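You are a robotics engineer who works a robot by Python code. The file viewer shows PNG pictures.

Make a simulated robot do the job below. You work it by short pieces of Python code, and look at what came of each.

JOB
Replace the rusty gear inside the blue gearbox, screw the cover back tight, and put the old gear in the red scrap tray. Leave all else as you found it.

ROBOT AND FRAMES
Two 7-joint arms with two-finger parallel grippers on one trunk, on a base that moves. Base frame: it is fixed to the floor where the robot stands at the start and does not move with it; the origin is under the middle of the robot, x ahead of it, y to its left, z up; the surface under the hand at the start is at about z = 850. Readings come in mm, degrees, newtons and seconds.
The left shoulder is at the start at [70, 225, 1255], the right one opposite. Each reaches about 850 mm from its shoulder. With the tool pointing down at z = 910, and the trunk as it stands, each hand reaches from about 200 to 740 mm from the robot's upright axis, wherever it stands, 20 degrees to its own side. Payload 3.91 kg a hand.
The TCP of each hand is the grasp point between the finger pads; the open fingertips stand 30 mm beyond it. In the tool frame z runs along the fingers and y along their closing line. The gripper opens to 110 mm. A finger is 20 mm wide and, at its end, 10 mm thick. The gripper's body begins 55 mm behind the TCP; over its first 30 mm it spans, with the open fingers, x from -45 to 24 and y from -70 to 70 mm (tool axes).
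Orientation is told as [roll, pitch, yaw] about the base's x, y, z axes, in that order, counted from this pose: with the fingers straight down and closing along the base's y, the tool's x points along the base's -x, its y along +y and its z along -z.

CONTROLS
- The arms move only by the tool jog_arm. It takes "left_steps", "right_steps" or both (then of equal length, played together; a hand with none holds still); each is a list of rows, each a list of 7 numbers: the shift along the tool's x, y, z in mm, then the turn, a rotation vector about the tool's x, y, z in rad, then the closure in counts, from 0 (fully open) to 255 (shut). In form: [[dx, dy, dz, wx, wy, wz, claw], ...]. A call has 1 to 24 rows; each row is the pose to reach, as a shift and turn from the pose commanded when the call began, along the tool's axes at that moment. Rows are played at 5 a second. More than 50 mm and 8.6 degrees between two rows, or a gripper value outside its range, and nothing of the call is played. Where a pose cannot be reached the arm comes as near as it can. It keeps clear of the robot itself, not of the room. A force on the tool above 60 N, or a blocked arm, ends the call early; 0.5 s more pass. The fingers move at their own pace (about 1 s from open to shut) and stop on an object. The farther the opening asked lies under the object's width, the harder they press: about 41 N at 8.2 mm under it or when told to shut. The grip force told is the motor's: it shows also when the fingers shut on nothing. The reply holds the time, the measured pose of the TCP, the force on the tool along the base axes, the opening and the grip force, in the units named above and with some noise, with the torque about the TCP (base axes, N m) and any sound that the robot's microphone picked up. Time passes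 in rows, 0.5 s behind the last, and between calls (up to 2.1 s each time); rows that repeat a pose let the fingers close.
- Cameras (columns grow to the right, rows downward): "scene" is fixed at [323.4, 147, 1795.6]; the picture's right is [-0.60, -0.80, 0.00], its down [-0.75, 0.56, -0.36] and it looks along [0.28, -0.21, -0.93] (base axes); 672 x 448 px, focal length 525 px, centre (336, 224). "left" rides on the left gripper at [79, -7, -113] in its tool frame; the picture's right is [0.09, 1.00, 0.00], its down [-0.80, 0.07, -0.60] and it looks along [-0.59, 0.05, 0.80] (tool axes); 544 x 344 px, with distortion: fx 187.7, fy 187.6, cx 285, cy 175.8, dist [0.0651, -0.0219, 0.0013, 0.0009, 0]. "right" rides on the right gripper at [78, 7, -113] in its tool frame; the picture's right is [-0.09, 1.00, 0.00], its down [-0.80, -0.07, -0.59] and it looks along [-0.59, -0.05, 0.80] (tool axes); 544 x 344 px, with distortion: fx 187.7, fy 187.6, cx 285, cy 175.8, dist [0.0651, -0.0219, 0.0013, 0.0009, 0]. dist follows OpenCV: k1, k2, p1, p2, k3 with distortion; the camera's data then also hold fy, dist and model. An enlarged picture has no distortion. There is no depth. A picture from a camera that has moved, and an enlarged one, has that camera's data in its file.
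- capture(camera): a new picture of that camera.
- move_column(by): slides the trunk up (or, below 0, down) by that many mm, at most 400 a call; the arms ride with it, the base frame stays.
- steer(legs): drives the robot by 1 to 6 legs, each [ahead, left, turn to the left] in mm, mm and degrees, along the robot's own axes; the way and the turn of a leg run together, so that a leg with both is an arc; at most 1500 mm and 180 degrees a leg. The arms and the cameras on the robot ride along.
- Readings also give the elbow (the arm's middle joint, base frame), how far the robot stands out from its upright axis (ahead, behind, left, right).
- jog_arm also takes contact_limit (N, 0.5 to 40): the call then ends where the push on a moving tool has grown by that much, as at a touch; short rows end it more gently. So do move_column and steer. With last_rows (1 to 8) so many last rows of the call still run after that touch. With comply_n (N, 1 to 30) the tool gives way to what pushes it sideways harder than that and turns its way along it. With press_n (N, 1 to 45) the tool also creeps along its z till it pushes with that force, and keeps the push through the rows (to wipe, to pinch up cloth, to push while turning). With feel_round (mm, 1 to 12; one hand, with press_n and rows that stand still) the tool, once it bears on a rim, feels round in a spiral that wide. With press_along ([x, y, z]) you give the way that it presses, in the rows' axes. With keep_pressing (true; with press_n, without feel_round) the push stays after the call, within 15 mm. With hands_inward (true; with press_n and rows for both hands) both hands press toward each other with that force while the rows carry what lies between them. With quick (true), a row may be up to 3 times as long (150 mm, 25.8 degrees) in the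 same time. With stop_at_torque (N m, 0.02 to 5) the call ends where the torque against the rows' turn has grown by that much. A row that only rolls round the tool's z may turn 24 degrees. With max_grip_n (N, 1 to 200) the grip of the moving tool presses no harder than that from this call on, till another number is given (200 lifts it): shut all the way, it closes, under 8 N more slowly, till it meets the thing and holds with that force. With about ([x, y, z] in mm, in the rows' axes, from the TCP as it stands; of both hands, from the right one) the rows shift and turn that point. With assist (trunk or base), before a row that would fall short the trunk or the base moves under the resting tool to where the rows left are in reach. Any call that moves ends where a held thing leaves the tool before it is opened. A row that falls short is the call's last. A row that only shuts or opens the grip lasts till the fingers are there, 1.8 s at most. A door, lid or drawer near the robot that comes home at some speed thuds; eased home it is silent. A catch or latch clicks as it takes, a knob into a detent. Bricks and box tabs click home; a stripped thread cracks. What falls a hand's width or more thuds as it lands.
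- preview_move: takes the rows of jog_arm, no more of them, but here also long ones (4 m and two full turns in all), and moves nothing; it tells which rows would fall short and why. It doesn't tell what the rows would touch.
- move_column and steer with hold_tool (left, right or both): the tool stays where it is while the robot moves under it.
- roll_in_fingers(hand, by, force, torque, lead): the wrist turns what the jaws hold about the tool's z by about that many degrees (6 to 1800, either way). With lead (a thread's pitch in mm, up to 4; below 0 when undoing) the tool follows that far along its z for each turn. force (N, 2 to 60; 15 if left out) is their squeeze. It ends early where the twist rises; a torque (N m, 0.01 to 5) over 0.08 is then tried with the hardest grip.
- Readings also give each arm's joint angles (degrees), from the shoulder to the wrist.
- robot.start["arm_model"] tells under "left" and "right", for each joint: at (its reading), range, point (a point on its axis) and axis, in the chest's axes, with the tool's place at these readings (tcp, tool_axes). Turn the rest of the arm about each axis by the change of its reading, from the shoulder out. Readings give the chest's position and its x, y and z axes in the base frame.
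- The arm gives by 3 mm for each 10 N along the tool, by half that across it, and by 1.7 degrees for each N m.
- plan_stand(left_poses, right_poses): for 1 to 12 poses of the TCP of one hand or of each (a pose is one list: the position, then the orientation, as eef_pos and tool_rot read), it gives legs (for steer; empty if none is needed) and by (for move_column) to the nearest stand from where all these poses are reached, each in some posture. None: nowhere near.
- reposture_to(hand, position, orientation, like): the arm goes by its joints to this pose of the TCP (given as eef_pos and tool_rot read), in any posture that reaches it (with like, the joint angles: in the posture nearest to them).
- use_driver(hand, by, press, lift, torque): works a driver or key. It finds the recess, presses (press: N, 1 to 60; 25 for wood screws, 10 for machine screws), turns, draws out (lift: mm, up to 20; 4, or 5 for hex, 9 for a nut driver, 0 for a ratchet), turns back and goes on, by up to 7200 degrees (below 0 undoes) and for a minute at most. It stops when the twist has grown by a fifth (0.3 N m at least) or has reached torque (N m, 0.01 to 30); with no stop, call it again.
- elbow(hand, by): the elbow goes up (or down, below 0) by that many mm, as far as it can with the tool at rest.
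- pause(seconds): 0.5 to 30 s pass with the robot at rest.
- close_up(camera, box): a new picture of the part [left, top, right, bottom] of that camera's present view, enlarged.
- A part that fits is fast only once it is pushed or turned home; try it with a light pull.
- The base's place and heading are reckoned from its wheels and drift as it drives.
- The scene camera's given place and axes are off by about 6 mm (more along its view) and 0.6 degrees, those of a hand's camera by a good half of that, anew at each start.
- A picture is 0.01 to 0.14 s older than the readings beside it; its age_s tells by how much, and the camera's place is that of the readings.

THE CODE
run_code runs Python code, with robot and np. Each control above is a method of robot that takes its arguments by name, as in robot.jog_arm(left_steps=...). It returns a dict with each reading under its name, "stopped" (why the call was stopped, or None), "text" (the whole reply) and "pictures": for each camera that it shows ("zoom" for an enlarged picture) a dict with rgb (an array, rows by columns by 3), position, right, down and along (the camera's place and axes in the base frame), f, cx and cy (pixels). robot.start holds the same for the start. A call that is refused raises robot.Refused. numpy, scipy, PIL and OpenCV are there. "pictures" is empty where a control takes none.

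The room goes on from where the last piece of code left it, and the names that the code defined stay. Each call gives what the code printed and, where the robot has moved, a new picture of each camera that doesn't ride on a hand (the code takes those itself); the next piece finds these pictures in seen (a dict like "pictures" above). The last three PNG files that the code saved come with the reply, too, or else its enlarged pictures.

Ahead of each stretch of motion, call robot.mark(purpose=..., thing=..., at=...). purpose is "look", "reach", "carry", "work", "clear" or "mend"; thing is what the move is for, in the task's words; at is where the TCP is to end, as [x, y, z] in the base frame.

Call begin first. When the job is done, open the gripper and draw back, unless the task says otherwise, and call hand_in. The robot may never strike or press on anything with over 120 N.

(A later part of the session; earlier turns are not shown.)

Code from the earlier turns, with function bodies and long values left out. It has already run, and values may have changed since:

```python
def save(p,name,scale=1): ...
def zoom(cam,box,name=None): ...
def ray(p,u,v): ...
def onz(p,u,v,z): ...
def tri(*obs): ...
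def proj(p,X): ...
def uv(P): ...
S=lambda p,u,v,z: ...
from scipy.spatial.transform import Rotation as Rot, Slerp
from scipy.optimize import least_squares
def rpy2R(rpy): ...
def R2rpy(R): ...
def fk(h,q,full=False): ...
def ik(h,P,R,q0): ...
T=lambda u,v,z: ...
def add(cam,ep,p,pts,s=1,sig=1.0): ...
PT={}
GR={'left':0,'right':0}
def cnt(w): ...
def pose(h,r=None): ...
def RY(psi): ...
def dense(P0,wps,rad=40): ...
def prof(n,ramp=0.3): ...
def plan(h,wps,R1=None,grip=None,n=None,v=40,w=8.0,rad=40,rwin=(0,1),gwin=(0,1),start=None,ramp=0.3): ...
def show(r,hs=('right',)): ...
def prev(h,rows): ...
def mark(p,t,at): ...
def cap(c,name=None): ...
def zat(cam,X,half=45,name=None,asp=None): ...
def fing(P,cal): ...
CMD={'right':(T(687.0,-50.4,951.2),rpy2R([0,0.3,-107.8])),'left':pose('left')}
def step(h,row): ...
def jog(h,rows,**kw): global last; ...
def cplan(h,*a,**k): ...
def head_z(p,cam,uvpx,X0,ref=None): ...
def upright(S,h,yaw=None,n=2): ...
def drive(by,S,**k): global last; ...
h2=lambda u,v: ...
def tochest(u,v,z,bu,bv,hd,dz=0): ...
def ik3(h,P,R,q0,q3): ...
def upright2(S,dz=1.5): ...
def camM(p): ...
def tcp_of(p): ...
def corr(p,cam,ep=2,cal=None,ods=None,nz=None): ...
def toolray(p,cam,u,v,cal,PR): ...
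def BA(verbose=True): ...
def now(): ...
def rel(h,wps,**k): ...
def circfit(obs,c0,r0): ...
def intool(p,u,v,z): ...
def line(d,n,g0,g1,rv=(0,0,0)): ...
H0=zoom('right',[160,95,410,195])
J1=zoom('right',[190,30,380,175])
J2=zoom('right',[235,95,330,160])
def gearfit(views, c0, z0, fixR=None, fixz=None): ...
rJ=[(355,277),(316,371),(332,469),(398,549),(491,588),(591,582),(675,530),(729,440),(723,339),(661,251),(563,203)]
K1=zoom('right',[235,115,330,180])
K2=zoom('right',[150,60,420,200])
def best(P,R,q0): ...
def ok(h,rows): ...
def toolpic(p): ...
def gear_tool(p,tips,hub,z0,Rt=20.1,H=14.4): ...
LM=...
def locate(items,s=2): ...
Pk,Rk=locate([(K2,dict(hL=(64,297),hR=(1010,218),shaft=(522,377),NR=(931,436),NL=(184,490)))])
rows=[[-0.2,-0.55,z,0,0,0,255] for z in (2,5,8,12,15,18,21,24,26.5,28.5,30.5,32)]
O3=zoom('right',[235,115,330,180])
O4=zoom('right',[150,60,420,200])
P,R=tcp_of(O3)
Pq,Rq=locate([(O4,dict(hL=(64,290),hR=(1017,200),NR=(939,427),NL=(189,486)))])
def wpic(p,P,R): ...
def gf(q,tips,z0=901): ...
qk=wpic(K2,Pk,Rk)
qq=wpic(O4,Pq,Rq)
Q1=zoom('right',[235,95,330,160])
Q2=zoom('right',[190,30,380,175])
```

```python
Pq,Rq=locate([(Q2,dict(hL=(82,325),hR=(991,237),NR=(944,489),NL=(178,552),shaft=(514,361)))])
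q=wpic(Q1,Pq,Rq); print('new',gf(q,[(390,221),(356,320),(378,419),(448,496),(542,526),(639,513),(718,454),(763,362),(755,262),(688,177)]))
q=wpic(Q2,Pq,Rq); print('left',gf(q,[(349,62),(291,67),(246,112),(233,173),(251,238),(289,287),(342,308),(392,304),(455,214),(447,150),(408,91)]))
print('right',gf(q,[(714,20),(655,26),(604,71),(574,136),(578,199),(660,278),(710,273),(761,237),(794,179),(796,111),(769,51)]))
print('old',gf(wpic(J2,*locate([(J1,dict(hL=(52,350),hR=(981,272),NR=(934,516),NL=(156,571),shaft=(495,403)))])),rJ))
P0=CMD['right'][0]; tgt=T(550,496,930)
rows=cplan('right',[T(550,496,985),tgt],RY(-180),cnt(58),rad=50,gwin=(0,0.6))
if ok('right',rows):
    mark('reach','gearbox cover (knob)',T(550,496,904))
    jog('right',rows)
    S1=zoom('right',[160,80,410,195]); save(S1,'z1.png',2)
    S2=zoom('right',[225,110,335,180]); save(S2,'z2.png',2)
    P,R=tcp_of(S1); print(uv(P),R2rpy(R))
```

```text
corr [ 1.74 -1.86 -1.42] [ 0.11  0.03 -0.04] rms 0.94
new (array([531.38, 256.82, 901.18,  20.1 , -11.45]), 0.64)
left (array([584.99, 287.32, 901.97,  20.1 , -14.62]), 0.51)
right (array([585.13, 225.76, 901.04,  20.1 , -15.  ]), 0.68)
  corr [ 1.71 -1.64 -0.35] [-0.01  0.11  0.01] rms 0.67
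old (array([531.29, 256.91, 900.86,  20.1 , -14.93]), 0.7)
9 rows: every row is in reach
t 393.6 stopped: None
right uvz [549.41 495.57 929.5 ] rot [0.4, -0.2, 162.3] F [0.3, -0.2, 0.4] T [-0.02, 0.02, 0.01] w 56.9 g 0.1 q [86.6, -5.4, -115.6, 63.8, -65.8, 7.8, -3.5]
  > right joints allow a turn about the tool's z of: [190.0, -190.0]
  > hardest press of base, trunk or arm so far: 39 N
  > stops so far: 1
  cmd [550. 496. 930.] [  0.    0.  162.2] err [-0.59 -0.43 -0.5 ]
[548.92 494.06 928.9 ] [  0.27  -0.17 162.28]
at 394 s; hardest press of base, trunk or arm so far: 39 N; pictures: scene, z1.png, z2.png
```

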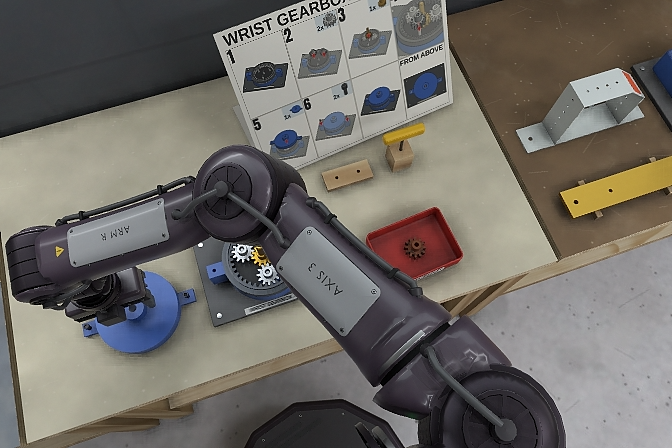

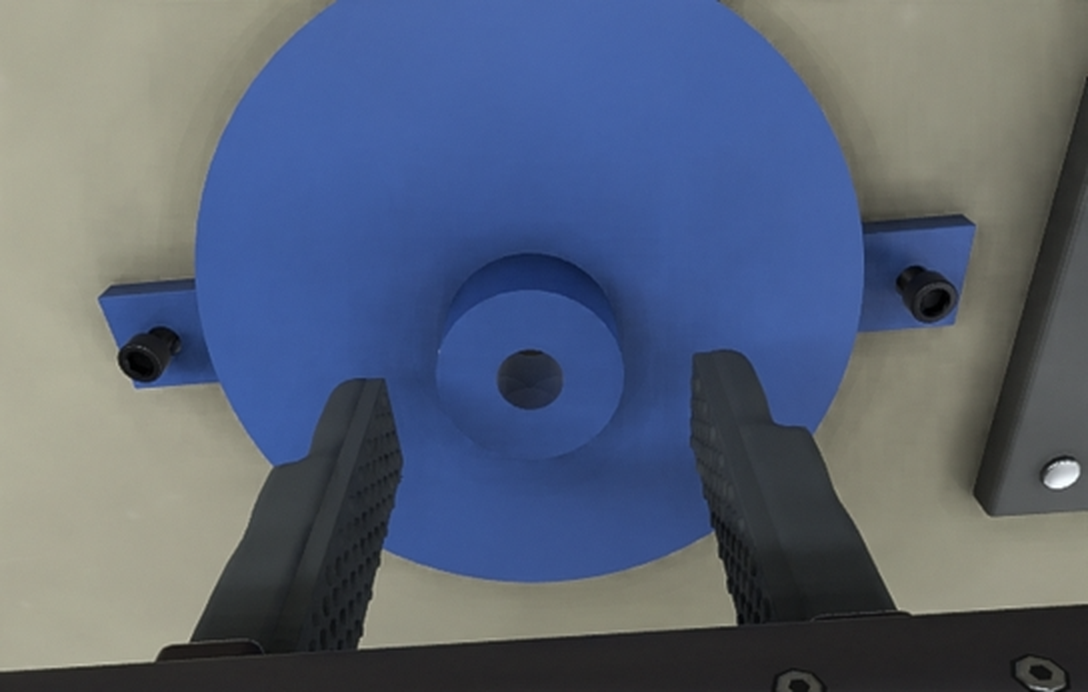

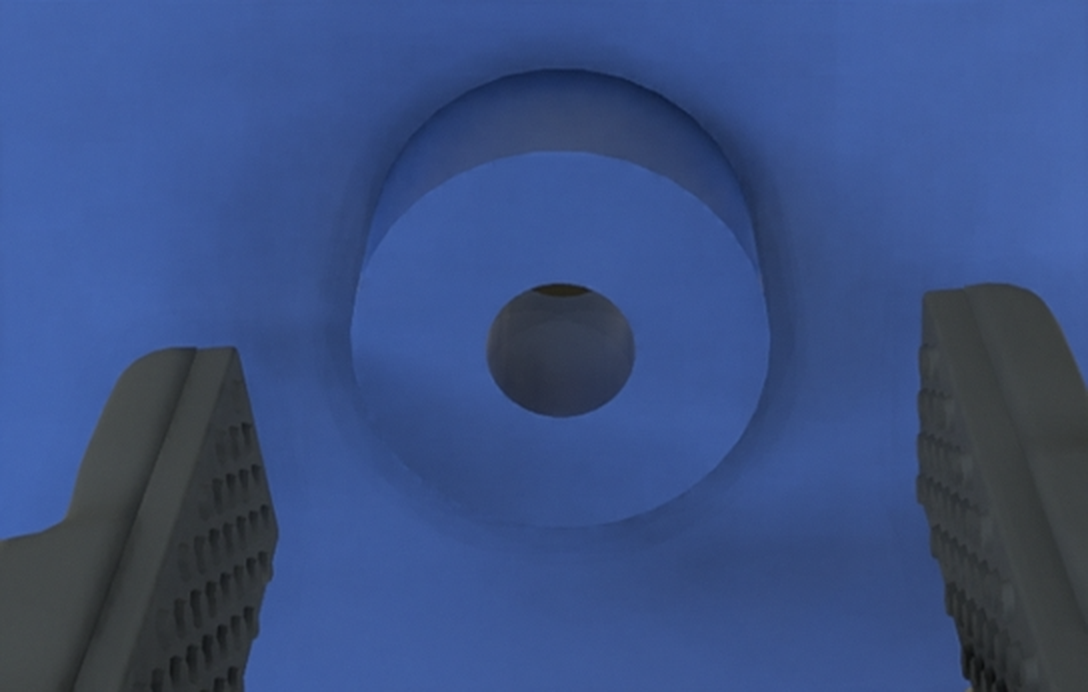

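```python
CM=dict(Lf=np.array([11.72,-99.95,0]),Ln=np.array([-11.72,-99.95,0]),Rf=np.array([11.72,99.95,0]),Rn=np.array([-11.72,99.95,0]),hole=np.array([0,0,-34.5]))
def cover_tool(items,z0,tiltsig=0.3):
    def f(x):
        Rc=Rot.from_rotvec(np.radians(x[3:])).as_matrix(); r=[]
        for p,pts in items:
            q=toolpic(p)
            for n,px in pts.items(): r+=list((proj(q,x[:3]+Rc@CM[n])+.5)*2-.5-np.array(px))
        return np.r_[r,x[3:5]/tiltsig]
    o=least_squares(f,[0,0,z0,0,0,0]); return o.x,np.sqrt(np.mean(o.fun[:-2]**2)).round(2)
c0,_=cover_tool([(H0,dict(Lf=(65,321),Ln=(108,415),Rf=(1038,244),Rn=(1010,351),hole=(541,422)))],50); print(c0,_)
c1,_=cover_tool([(S1,dict(Lf=(99,299),Ln=(136,388),Rf=(975,225),Rn=(955,324))),(S2,dict(hole=(561,351)))],75); print(c1,_)
d=c1[:3]-c0[:3]; d[0]=c1[0]-0.0; print(d)
rows=line(d,5,GR['right'],cnt(45)); rows.append(rows[-1][:6]+[255])
if ok('right',rows): jog('right',rows)
S3=zoom('right',[160,95,410,195]); save(S3,'z1.png',2)
```

```text
[-0.47  0.67 49.82 -0.1  -0.18  0.01] 0.41
[ 1.85 -1.62 74.71  0.3  -0.03  0.02] 0.48
[ 1.85 -2.28 24.88]
6 rows: every row is in reach
t 395.8 stopped: None
right uvz [550.26 498.16 904.6 ] rot [0.3, -0.4, 162.3] F [-0.2, -1.5, 0.2] T [0.14, -0.26, 0.01] w 37.5 g 41.4 q [83.5, -7.6, -117.5, 58.7, -63.9, 8.0, -5.4]
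  > right joints allow a turn about the tool's z of: [200.0, -190.0]
  > hardest press of base, trunk or arm so far: 39 N
  > stops so far: 1
  cmd [551.85 498.28 905.12] [  0.    0.  162.2] err [-1.6  -0.13 -0.52]
at 396 s; hardest press of base, trunk or arm so far: 39 N; pictures: scene, z1.png
```

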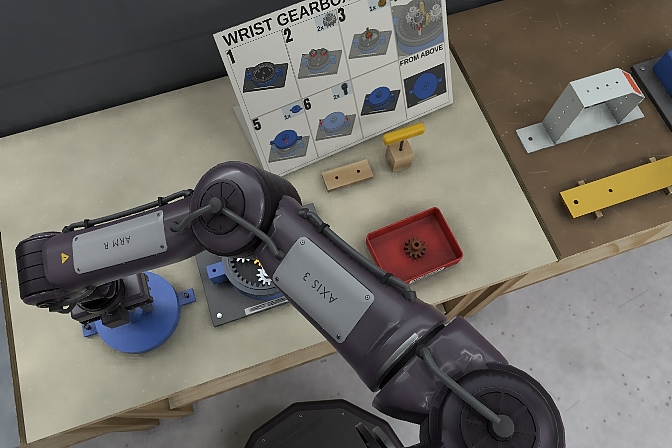

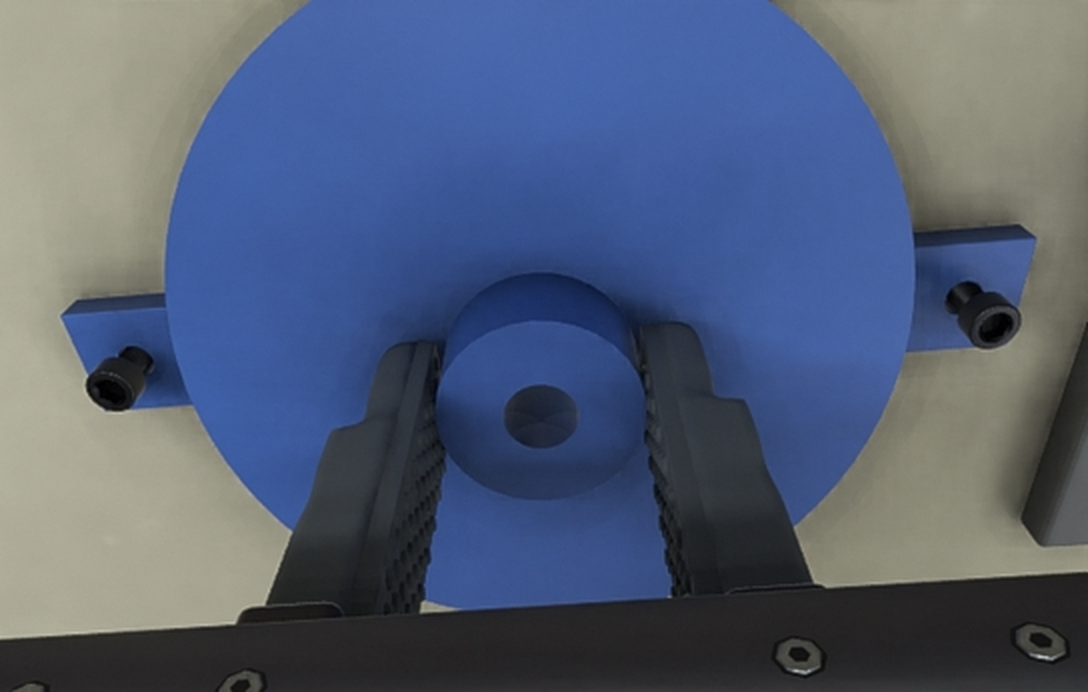

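```python
P0=CMD['right'][0]; tgt=T(566.5,257.5,996)
rows=cplan('right',[P0+[0,0,125],T(566.5,257.5,1030),tgt],RY(-180),rad=[45,14],v=34)
if ok('right',rows):
    mark('carry','gearbox cover onto the housing',T(566.5,257.5,958))
    jog('right',rows)
    U1=zoom('right',[160,95,410,195]); save(U1,'z1.png',2)
    U2=zoom('right',[150,10,420,190]); save(U2,'z2.png',2)
    U3=zoom('scene',[180,190,360,330]); save(U3,'z3.png',2)
    P,R=tcp_of(U1); print(uv(P),R2rpy(R))
```

```text
15 rows: every row is in reach
t 399.7 stopped: None
right uvz [567.48 257.4  996.2 ] rot [0.3, -0.4, 162.3] F [-0.1, -0.1, -5.1] T [0.0, -0.03, 0.02] w 37.5 g 41.2 q [102.1, 39.6, -119.9, 106.3, -66.6, 3.1, -10.4]
  > right joints allow a turn about the tool's z of: [190.0, -170.0]
  > hardest press of base, trunk or arm so far: 39 N
  > stops so far: 1
  cmd [566.5 257.5 996. ] [  0.    0.  162.2] err [ 0.98 -0.1   0.2 ]
[566.7  256.22 997.26] [  0.35  -0.37 162.4 ]
at 400 s; hardest press of base, trunk or arm so far: 39 N; pictures: scene, z1.png, z2.png, z3.png
```

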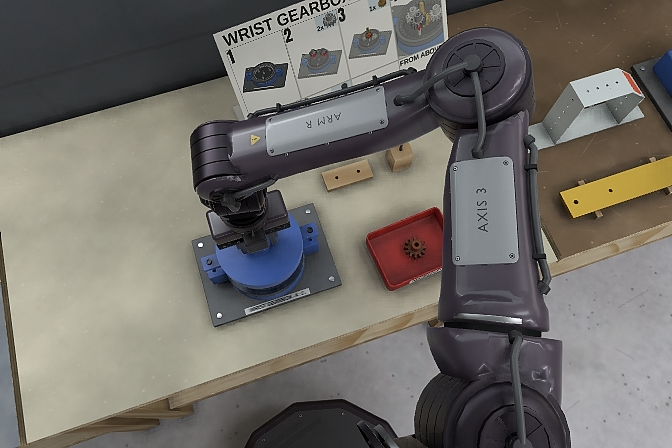

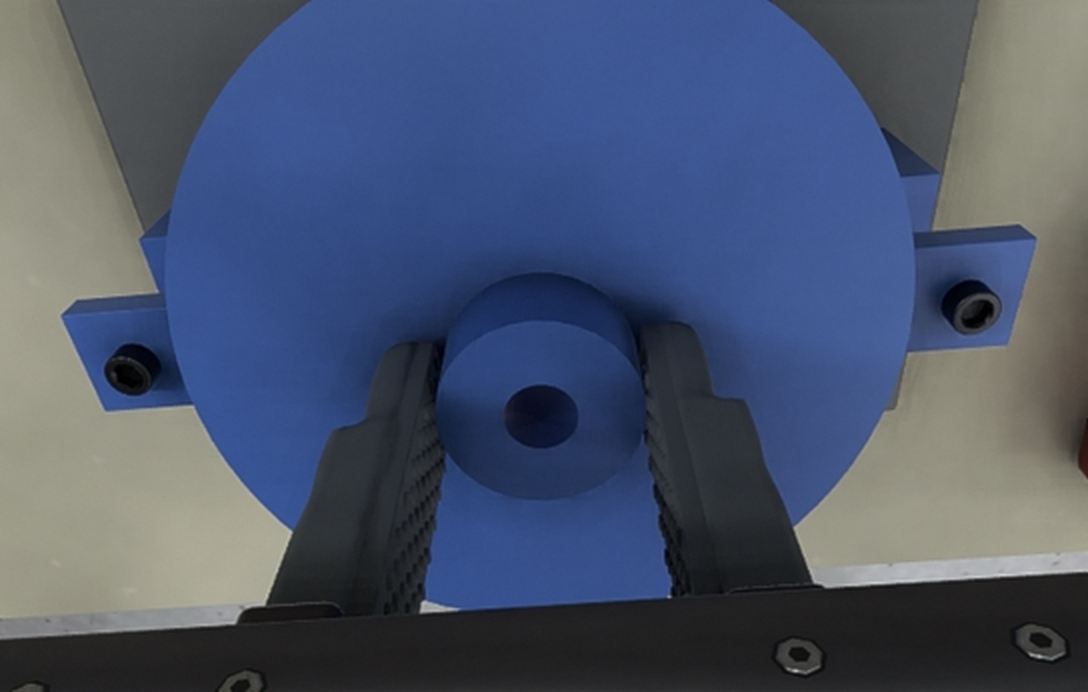

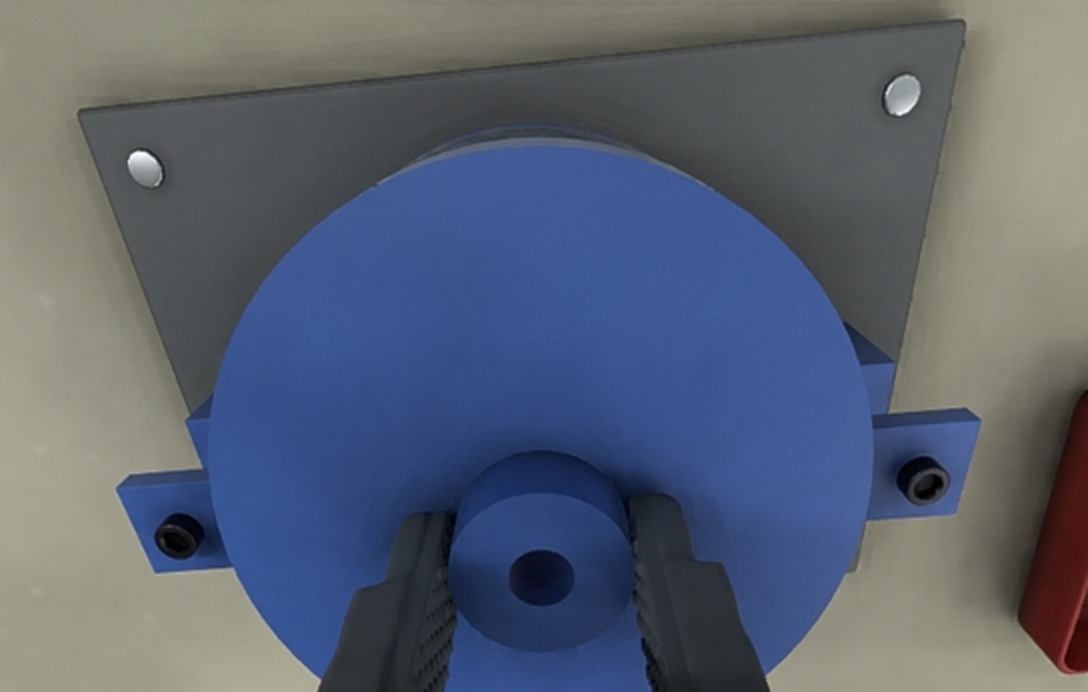

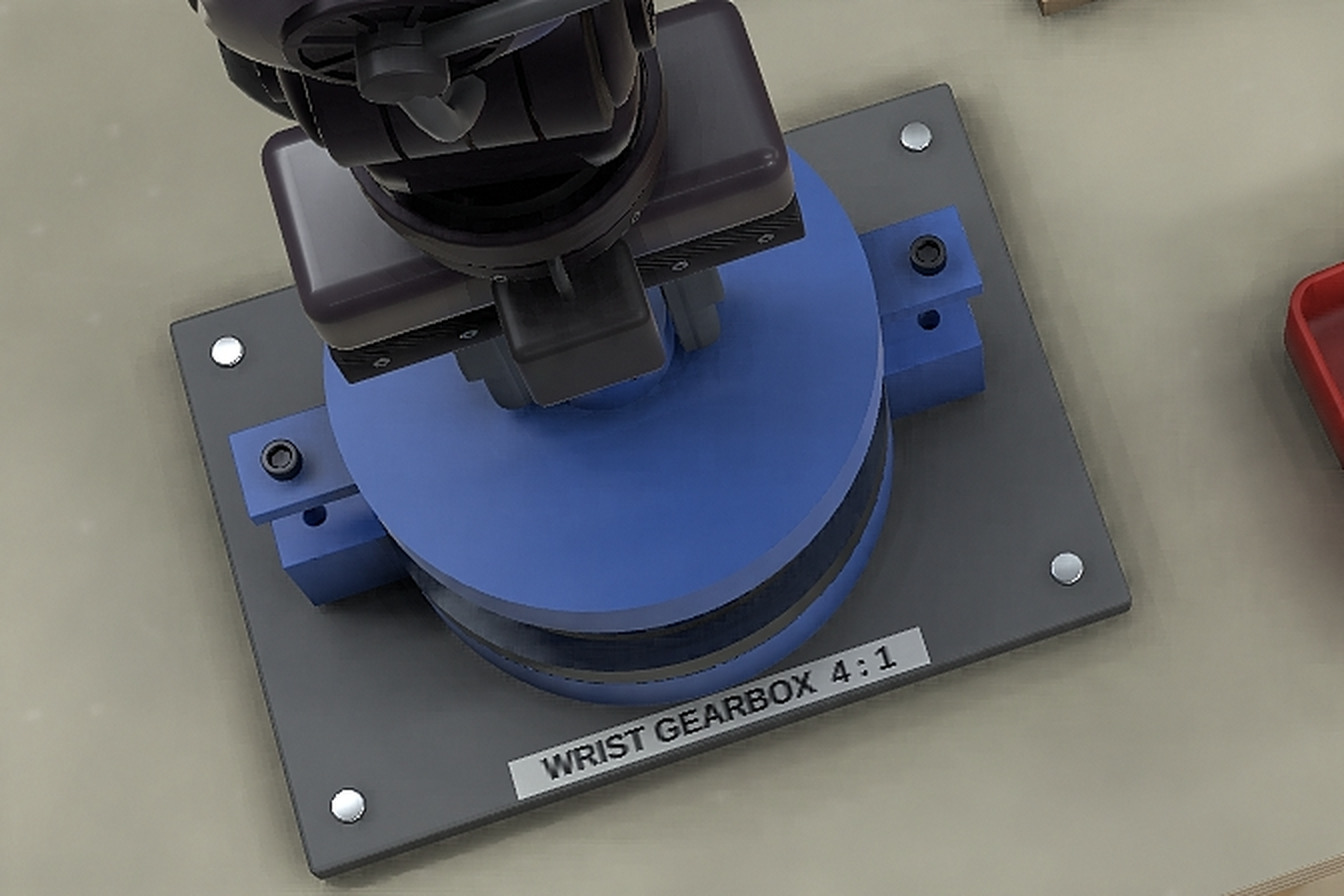

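```python
LM.update(bLf=np.r_[PT['lugLf'][:2],900.3],bRf=np.r_[PT['lugRf'][:2],900.3],bLn=np.r_[PT['lugLn'][:2],900.3],bRn=np.r_[PT['lugRn'][:2],900.3])
def cover_err(P,R,c):
    Rc=R@Rot.from_rotvec(np.radians(c[3:])).as_matrix(); C=P+R@c[:3]; out={}
    for n,m in dict(Lf='lugLf',Ln='lugLn',Rf='lugRf',Rn='lugRn').items(): out[n]=uv(C+Rc@CM[n]-PT[m])
    L=(out['Lf']+out['Ln'])/2; Rr=(out['Rf']+out['Rn'])/2
    print('left',L,'right',Rr,'mid',(L+Rr)/2,'yaw deg',np.degrees((Rr[0]-L[0])/200).round(2),'cover rpy',R2rpy(Rc)); return (L+Rr)/2,np.degrees((Rr[0]-L[0])/200)
Pu,Ru=locate([(U1,dict(bLf=(140,238),bRf=(939,174))),(U2,dict(FL=(144,168),FR=(901,94)))])
c2,_=cover_tool([(U1,dict(Lf=(62,316),Ln=(106,410),Rf=(1036,238),Rn=(1007,345),hole=(541,416)))],50); print(c2,_)
m,yw=cover_err(Pu,Ru,c2)
qs=corr(U3,'scene')
for n,a,b in (('L',(279,455),(315,515)),('R',(928,251),(929,319))):
    print(n,uv(onz(qs,*h2(*a),914.3+m[2])-onz(qs,*h2(*b),900.3)))
```

```text
corr [ 0.54  0.16 -0.64] [0.03 0.03 0.1 ] rms 0.72
[ 0.5   0.51 50.51  0.18 -0.04  0.11] 0.39
left [ 0.32 -1.41 37.5 ] right [ 0.67 -1.46 38.07] mid [ 0.49 -1.44 37.79] yaw deg 0.1 cover rpy [  0.15  -0.44 162.4 ]
L [ 1.02 -1.89 51.79]
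R [ 0.62 -2.11 51.79]
at 400 s; hardest press of base, trunk or arm so far: 39 N; pictures: none, as the robot has not moved
```

```python
P,R=CMD['right']
rv=R.T@np.radians([-0.15,0.42,-0.1]); d=R.T@T(-0.3,1.8,0)
rows=[list(d*k+[0,0,z])+list(rv*k)+[255] for k,z in ((0.6,1.5),(1,4),(1,8),(1,13),(1,18),(1,23),(1,26),(1,27))]
jog('right',rows,contact_limit=8)
U1=zoom('right',[160,95,410,195]); save(U1,'z1.png',2)
UL=zoom('right',[160,105,240,165]); save(UL,'z2.png',2)
UR=zoom('right',[335,92,415,152]); save(UR,'z3.png',2)
U2=zoom('right',[150,10,420,190])
P,R=tcp_of(U1); print(uv(P),R2rpy(R))
```

```text
t 401.6 stopped: None
right uvz [566.6  260.79 970.1 ] rot [0.4, -0.7, 162.4] F [-2.3, -2.1, -4.0] T [-0.02, 0.05, -0.05] w 37.5 g 41.0 q [98.6, 37.9, -120.8, 103.6, -64.2, 1.1, -11.2]
  > right joints allow a turn about the tool's z of: [190.0, -170.0]
  > hardest press of base, trunk or arm so far: 39 N
  > stops so far: 1
  cmd [566.2 259.3 969. ] [  0.27  -0.35 162.1 ] err [0.4  1.49 1.1 ]
[566.41 258.24 968.43] [  0.45  -0.71 162.33]
at 402 s; hardest press of base, trunk or arm so far: 39 N; pictures: scene, z1.png, z2.png, z3.png
```

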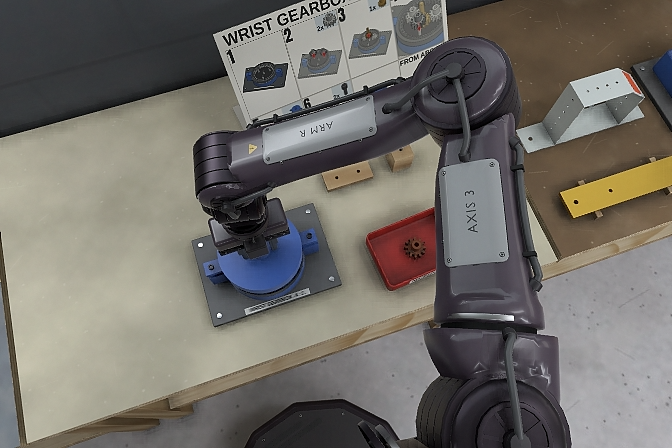

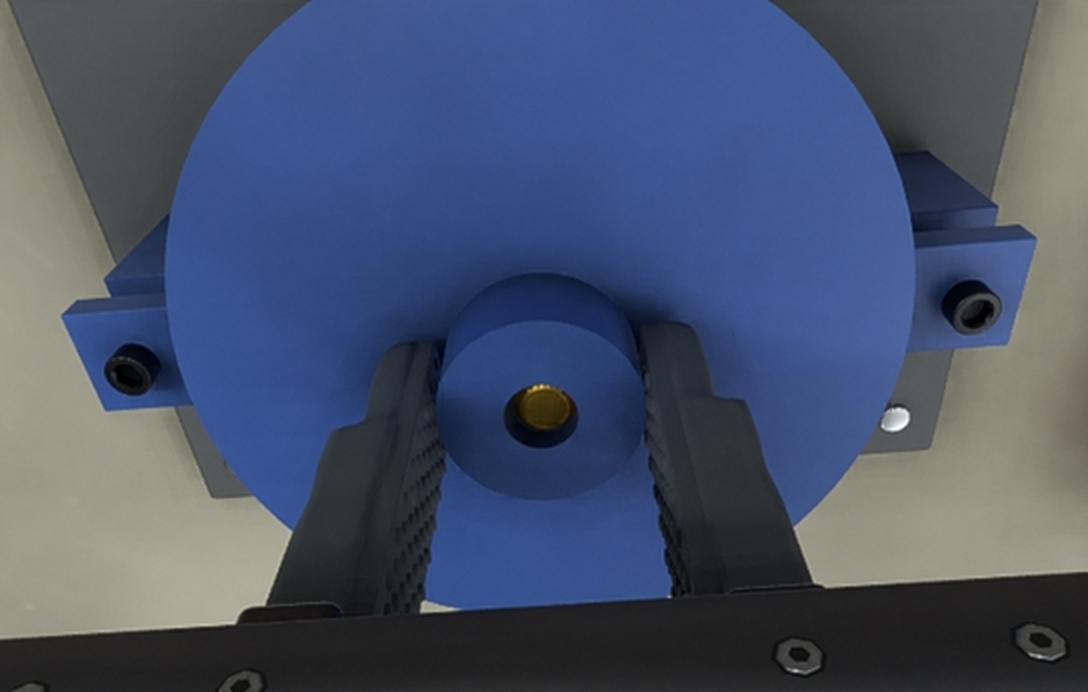

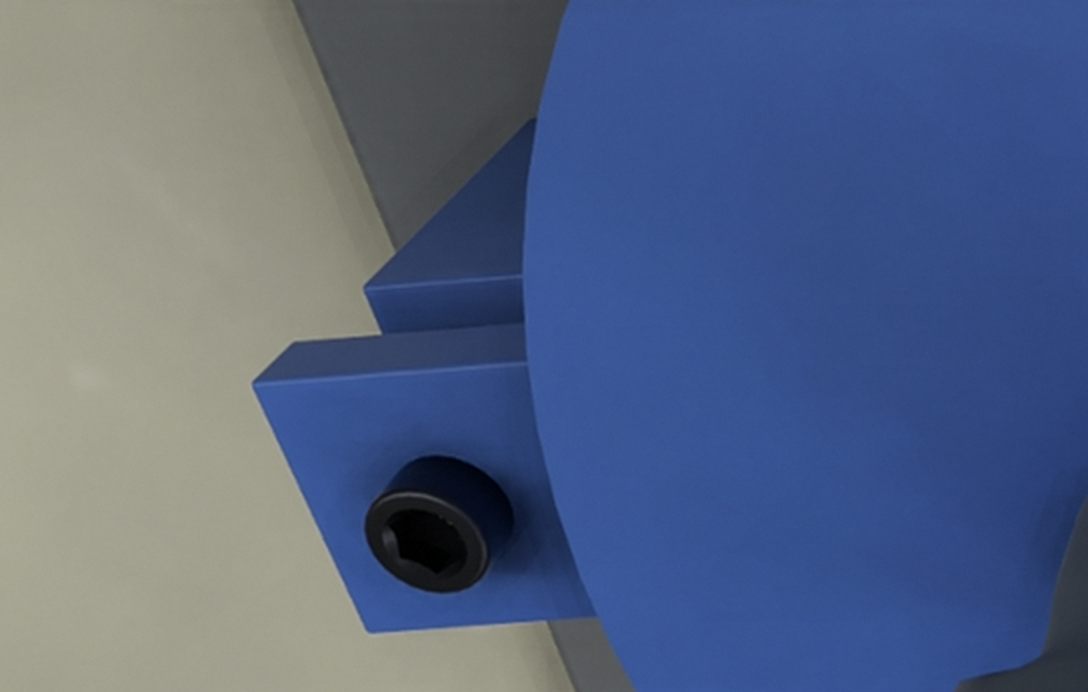

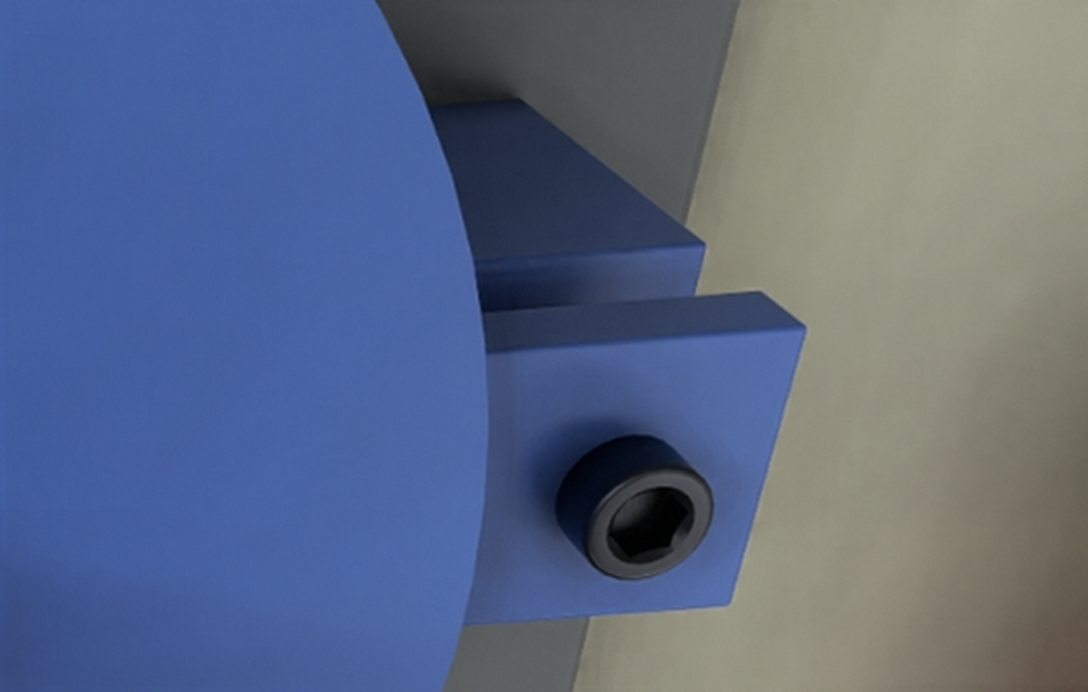

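```python
Pu,Ru=locate([(UL,dict(bLf=(363,288))),(UR,dict(bRf=(705,243))),(U1,dict(NR=(895,418)))])
c2,_=cover_tool([(UL,dict(Lf=(252,383),Ln=(369,632))),(UR,dict(Rf=(806,328),Rn=(730,604))),(U1,dict(hole=(541,416)))],50); print(c2,_)
m,yw=cover_err(Pu,Ru,c2)
Rc=Ru@Rot.from_rotvec(np.radians(c2[3:])).as_matrix(); print('cover axis down',uv(Rc[:,2])*57.3)
q=wpic(U1,Pu,Ru); print('shaft',uv(onz(q,*h2(546,409),950.3)-PT['shaft']),'hole',uv(Pu+Ru@c2[:3]+Rc@CM['hole']-PT['shaft']))
```

```text
corr [0.8  0.7  1.45] [0.01 0.02 0.12] rms 0.29
[ 0.61  0.56 50.18  0.19  0.    0.08] 0.63
left [ 0.17  1.   10.91] right [ 0.41  0.95 11.84] mid [ 0.29  0.98 11.37] yaw deg 0.07 cover rpy [  0.25  -0.73 162.37]
cover axis down [ -0.72  -0.26 -57.29]
shaft [-0.31  0.58  0.01] hole [0.6  1.45 3.91]
at 402 s; hardest press of base, trunk or arm so far: 39 N; pictures: none, as the robot has not moved
```

```python
P,R=CMD['right']
rvb=np.cross(Rc[:,2],[0,0,-1])+np.radians([0,0,-0.07]); db=T(-0.45,-1.2,0)-np.cross(rvb,Ru@c2[:3]); print(np.degrees(rvb),uv(db))
dn=R.T@np.array([0,0,-1.])
rows=[list(R.T@db*k+dn*z)+list(R.T@rvb*k)+[255] for k,z in ((0.6,0.3),(1,1),(1,2.5),(1,4.5),(1,6.5),(1,8.5),(1,10.5),(1,12.5),(1,14.5),(1,16.5))]
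mark('work','gearbox cover (seat it)',T(566.5,257.5,958))
jog('right',rows,contact_limit=11)
U1=zoom('right',[160,95,410,195]); save(U1,'z1.png',2)
UL=zoom('right',[160,105,240,165]); save(UL,'z2.png',2)
UR=zoom('right',[335,92,415,152]); save(UR,'z3.png',2)
P,R=tcp_of(U1); print(uv(P),R2rpy(R))
```

```text
[ 0.02 -0.77 -0.07] [-1.08 -1.43  0.  ]
t 404.2 stopped: stopped in row 10 (right hand): the force on the tool changed by as much as was asked; the commanded pose now lies on the row's line, as far along as the tool got
right uvz [565.49 257.39 959.3 ] rot [0.2, -0.1, 162.5] F [0.4, -0.4, -4.5] T [-0.1, 0.03, -0.01] w 37.5 g 41.1 q [97.3, 38.1, -121.1, 103.4, -62.9, -0.5, -11.6]
  > right joints allow a turn about the tool's z of: [190.0, -170.0]
  > hardest press of base, trunk or arm so far: 39 N
  > stops so far: 1
  > stopped in row 10 (right hand): the force on the tool changed by as much as was asked; the commanded pose now lies on the row's line, as far along as the tool got
  cmd [565.49 257.39 959.3 ] [  0.2  -0.1 162.5] err [0. 0. 0.]
[565.75 257.58 958.49] [  0.15  -0.08 162.49]
at 404 s; hardest press of base, trunk or arm so far: 39 N; pictures: scene, z1.png, z2.png, z3.png
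```

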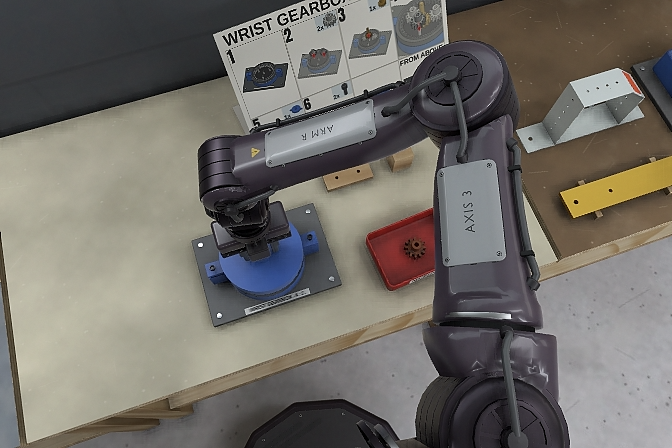

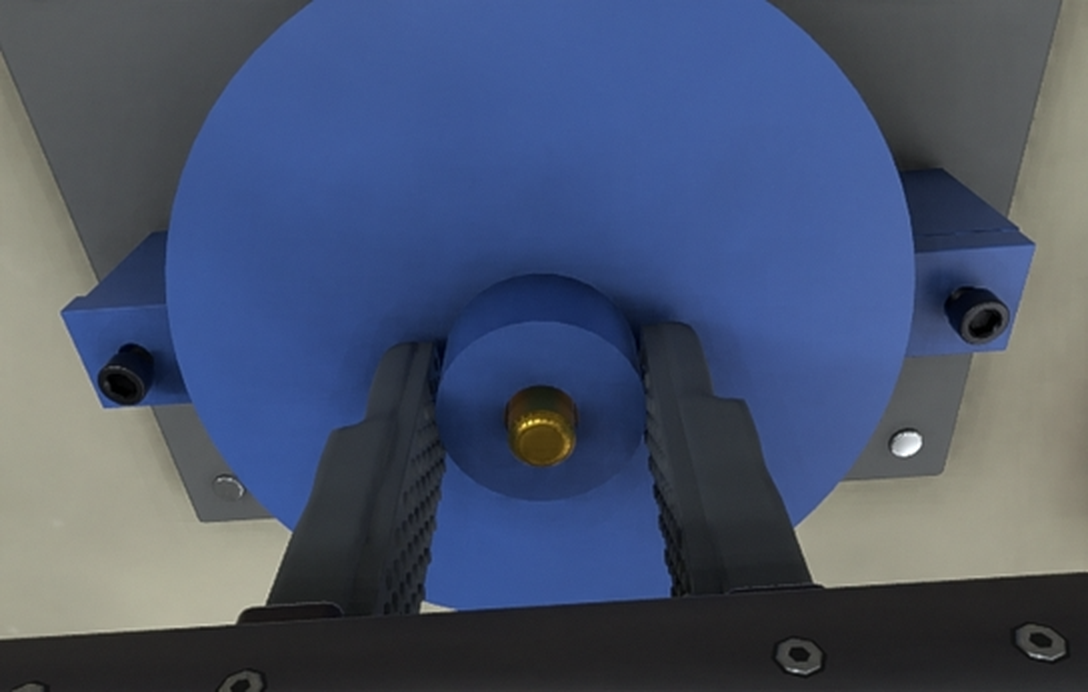

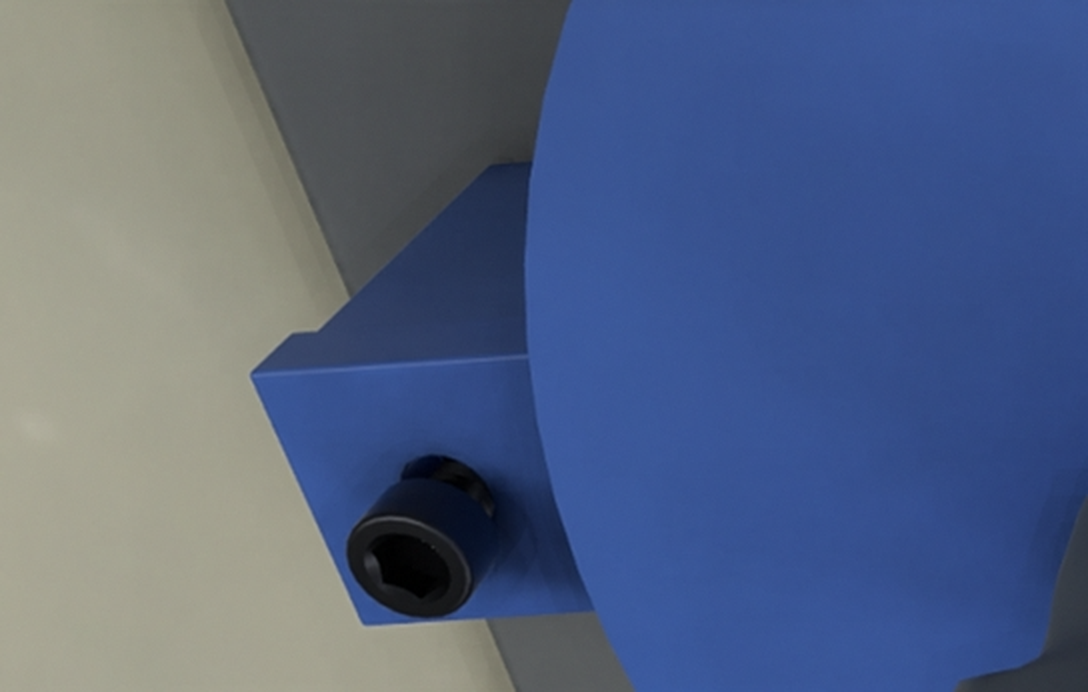

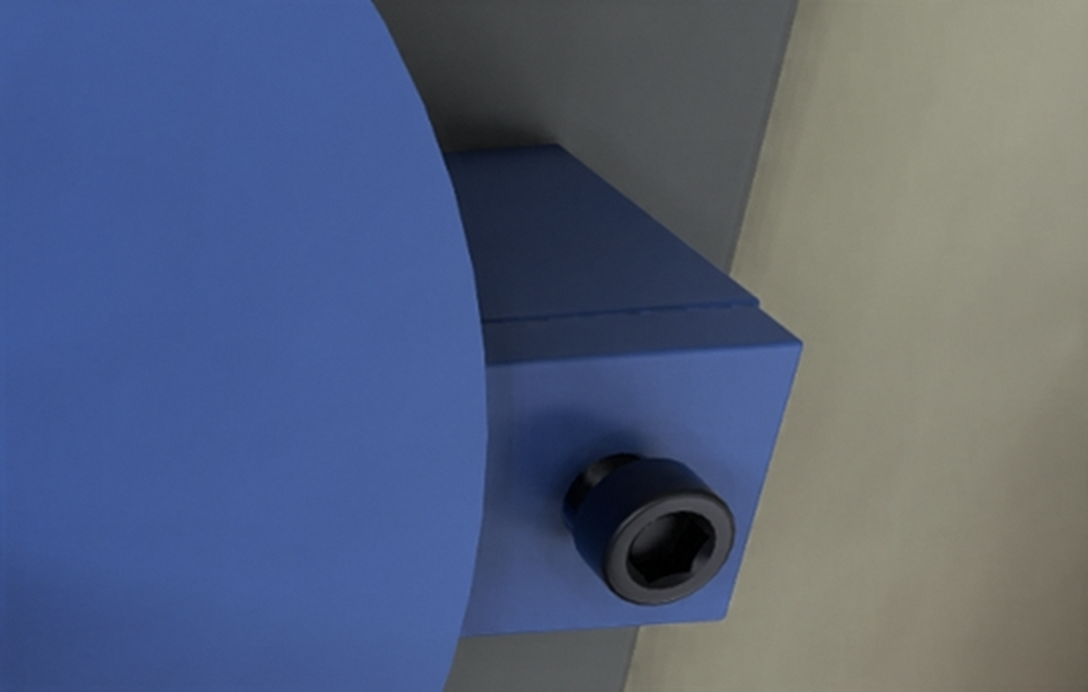

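```python
# foot corners of the bosses, from the pictures before the cover came off
Pg,Rg=locate([(K2,dict(hL=(64,297),hR=(1010,218),shaft=(522,377),NR=(931,436),NL=(184,490)))])
LM['fL']=np.r_[PT['lugLf'][:2],859.0]; LM['fR']=np.r_[PT['lugRf'][:2],859.0]
Pu,Ru=locate([(UL,dict(fL=(491,165))),(UR,dict(fR=(557,144),bRf=(760,302))),(U1,dict(NR=(906,443),NL=(229,487)))])
c3,_=cover_tool([(UL,dict(Lf=(250,375),Ln=(365,625))),(UR,dict(Rf=(802,344),Rn=(725,619))),(U1,dict(hole=(541,416)))],50); print(c3,_)
m,yw=cover_err(Pu,Ru,c3)
q=wpic(UL,Pu,Ru); print('boss L corner px',(proj(q,LM['bLf'])+.5)*2-.5, 'screw L',[uv(onz(q,*h2(409,566),z)-LM['hL']) for z in (918.5,920,922.3)])
q=wpic(UR,Pu,Ru); print('screw R',[uv(onz(q,*h2(671,548),z)-LM['hR']) for z in (918.5,920,922.3)])
V1=zoom('scene',[190,240,260,290]); save(V1,'z1.png',2)
V2=zoom('scene',[275,215,345,265]); save(V2,'z2.png',2)
V3=zat('left',LM['hL'],35,'z3.png')
```

```text
corr [ 1.03 -0.79 -0.35] [0.02 0.13 0.1 ] rms 0.77
  corr [1.32 0.51 0.51] [0.01 0.09 0.08] rms 0.86
[ 0.29  0.53 50.22  0.16 -0.21  0.64] 0.84
left [0.96 0.43 0.41] right [-0.29  0.38  0.48] mid [0.33 0.41 0.44] yaw deg -0.36 cover rpy [  0.01  -0.37 161.94]
boss L corner px [307.25 341.77] screw L [array([-0.24,  0.19, 18.2 ]), array([ 0.56, -0.74, 19.7 ]), array([ 1.78, -2.17, 22.  ])]
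screw R [array([ 0.33, -0.23, 18.2 ]), array([ 1.13,  0.58, 19.7 ]), array([ 2.35,  1.82, 22.  ])]
at 404 s; hardest press of base, trunk or arm so far: 39 N; pictures: z1.png, z2.png, z3.png
```

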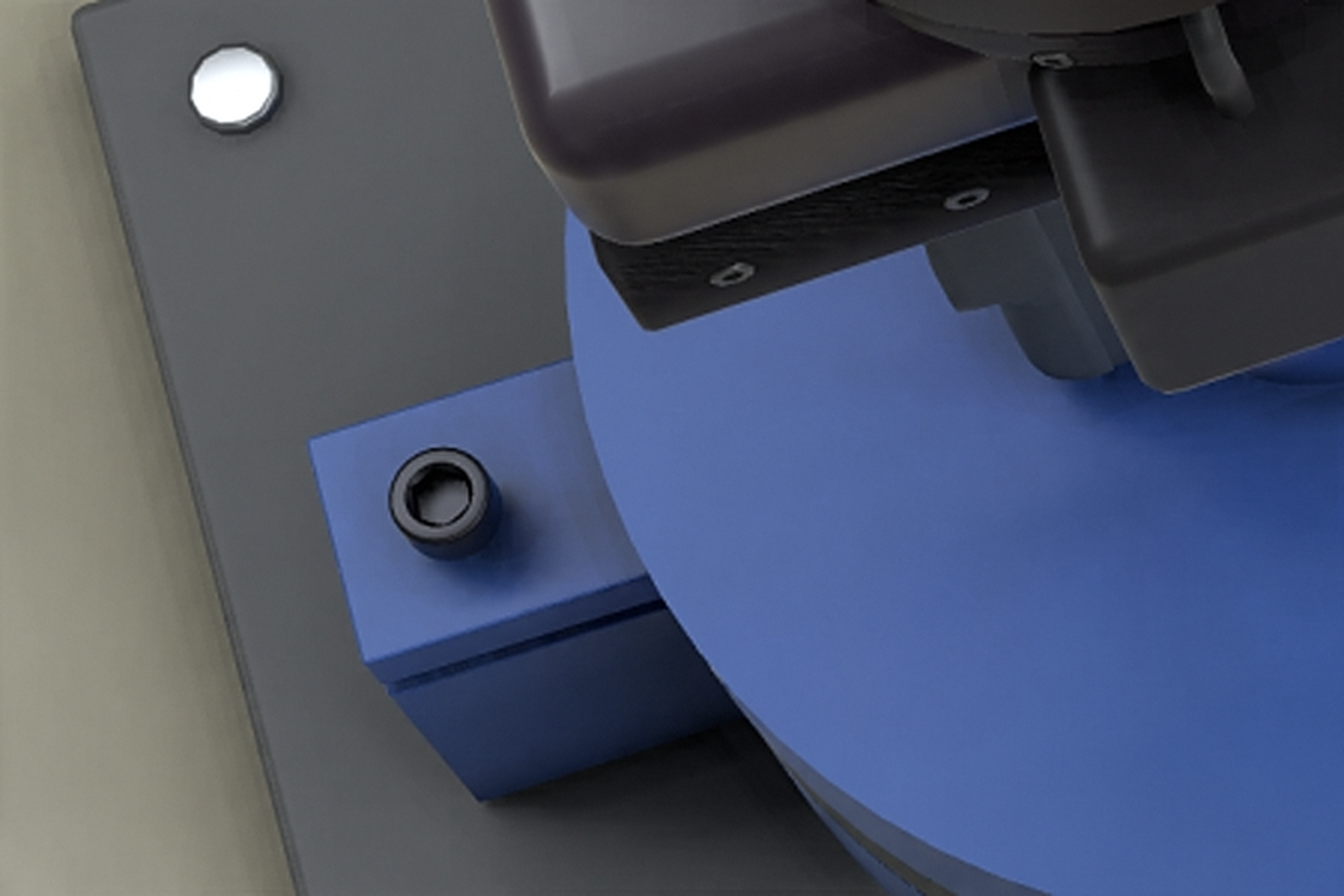

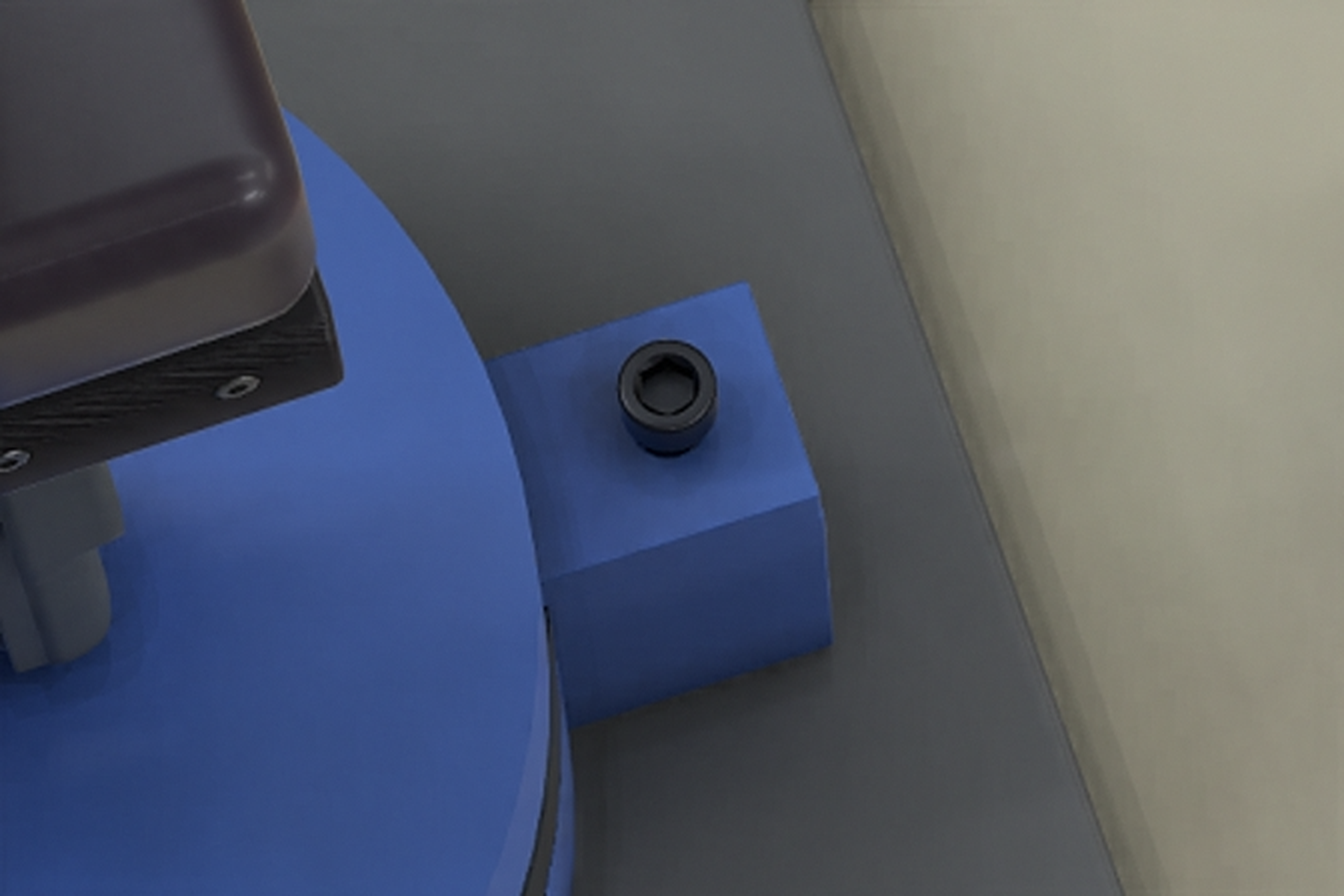

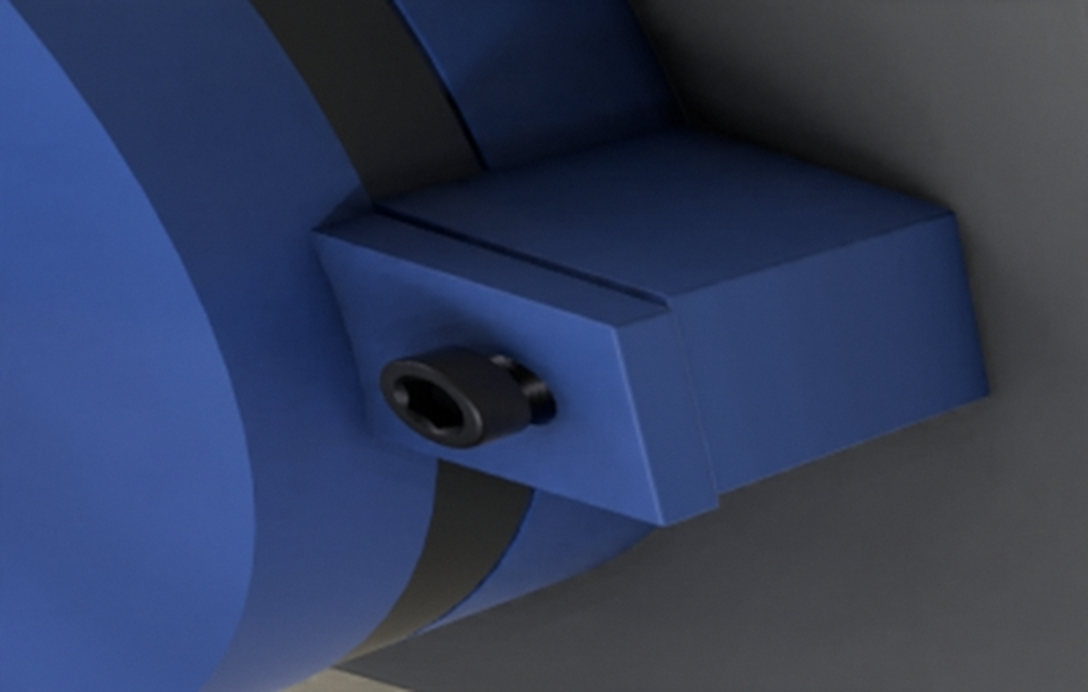

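```python
CMD['right']=now(); P,R=CMD['right']
rvb=np.radians([0,0,0.4]); db=T(-0.4,-0.45,0)
rows=[list(R.T@db*k+dn*z)+list(R.T@rvb*k)+[255] for k,z in ((1,0.3),(1,1.5),(1,3.0),(1,3.0))]
jog('right',rows)
U1=zoom('right',[160,95,410,195])
UL=zoom('right',[160,105,240,165]); save(UL,'z2.png',2)
UR=zoom('right',[335,92,415,152]); save(UR,'z3.png',2)
V3=zat('left',LM['hL'],35,'z1.png')
P,R=tcp_of(U1); print(uv(P),R2rpy(R))
```

```text
t 405.1 stopped: None
right uvz [565.26 256.79 959.3 ] rot [0.2, 0.0, 162.5] F [0.2, -0.5, 3.9] T [-0.17, 0.13, -0.01] w 37.5 g 41.0 q [97.1, 38.2, -121.1, 103.3, -62.9, -0.6, -11.8]
  > right joints allow a turn about the tool's z of: [190.0, -170.0]
  > hardest press of base, trunk or arm so far: 39 N
  > stops so far: 1
  cmd [565.37 257.14 955.49] [  0.15  -0.08 162.89] err [-0.11 -0.35  3.81]
[565.56 257.04 958.4 ] [  0.14  -0.01 162.45]
at 405 s; hardest press of base, trunk or arm so far: 39 N; pictures: scene, z2.png, z3.png, z1.png
```

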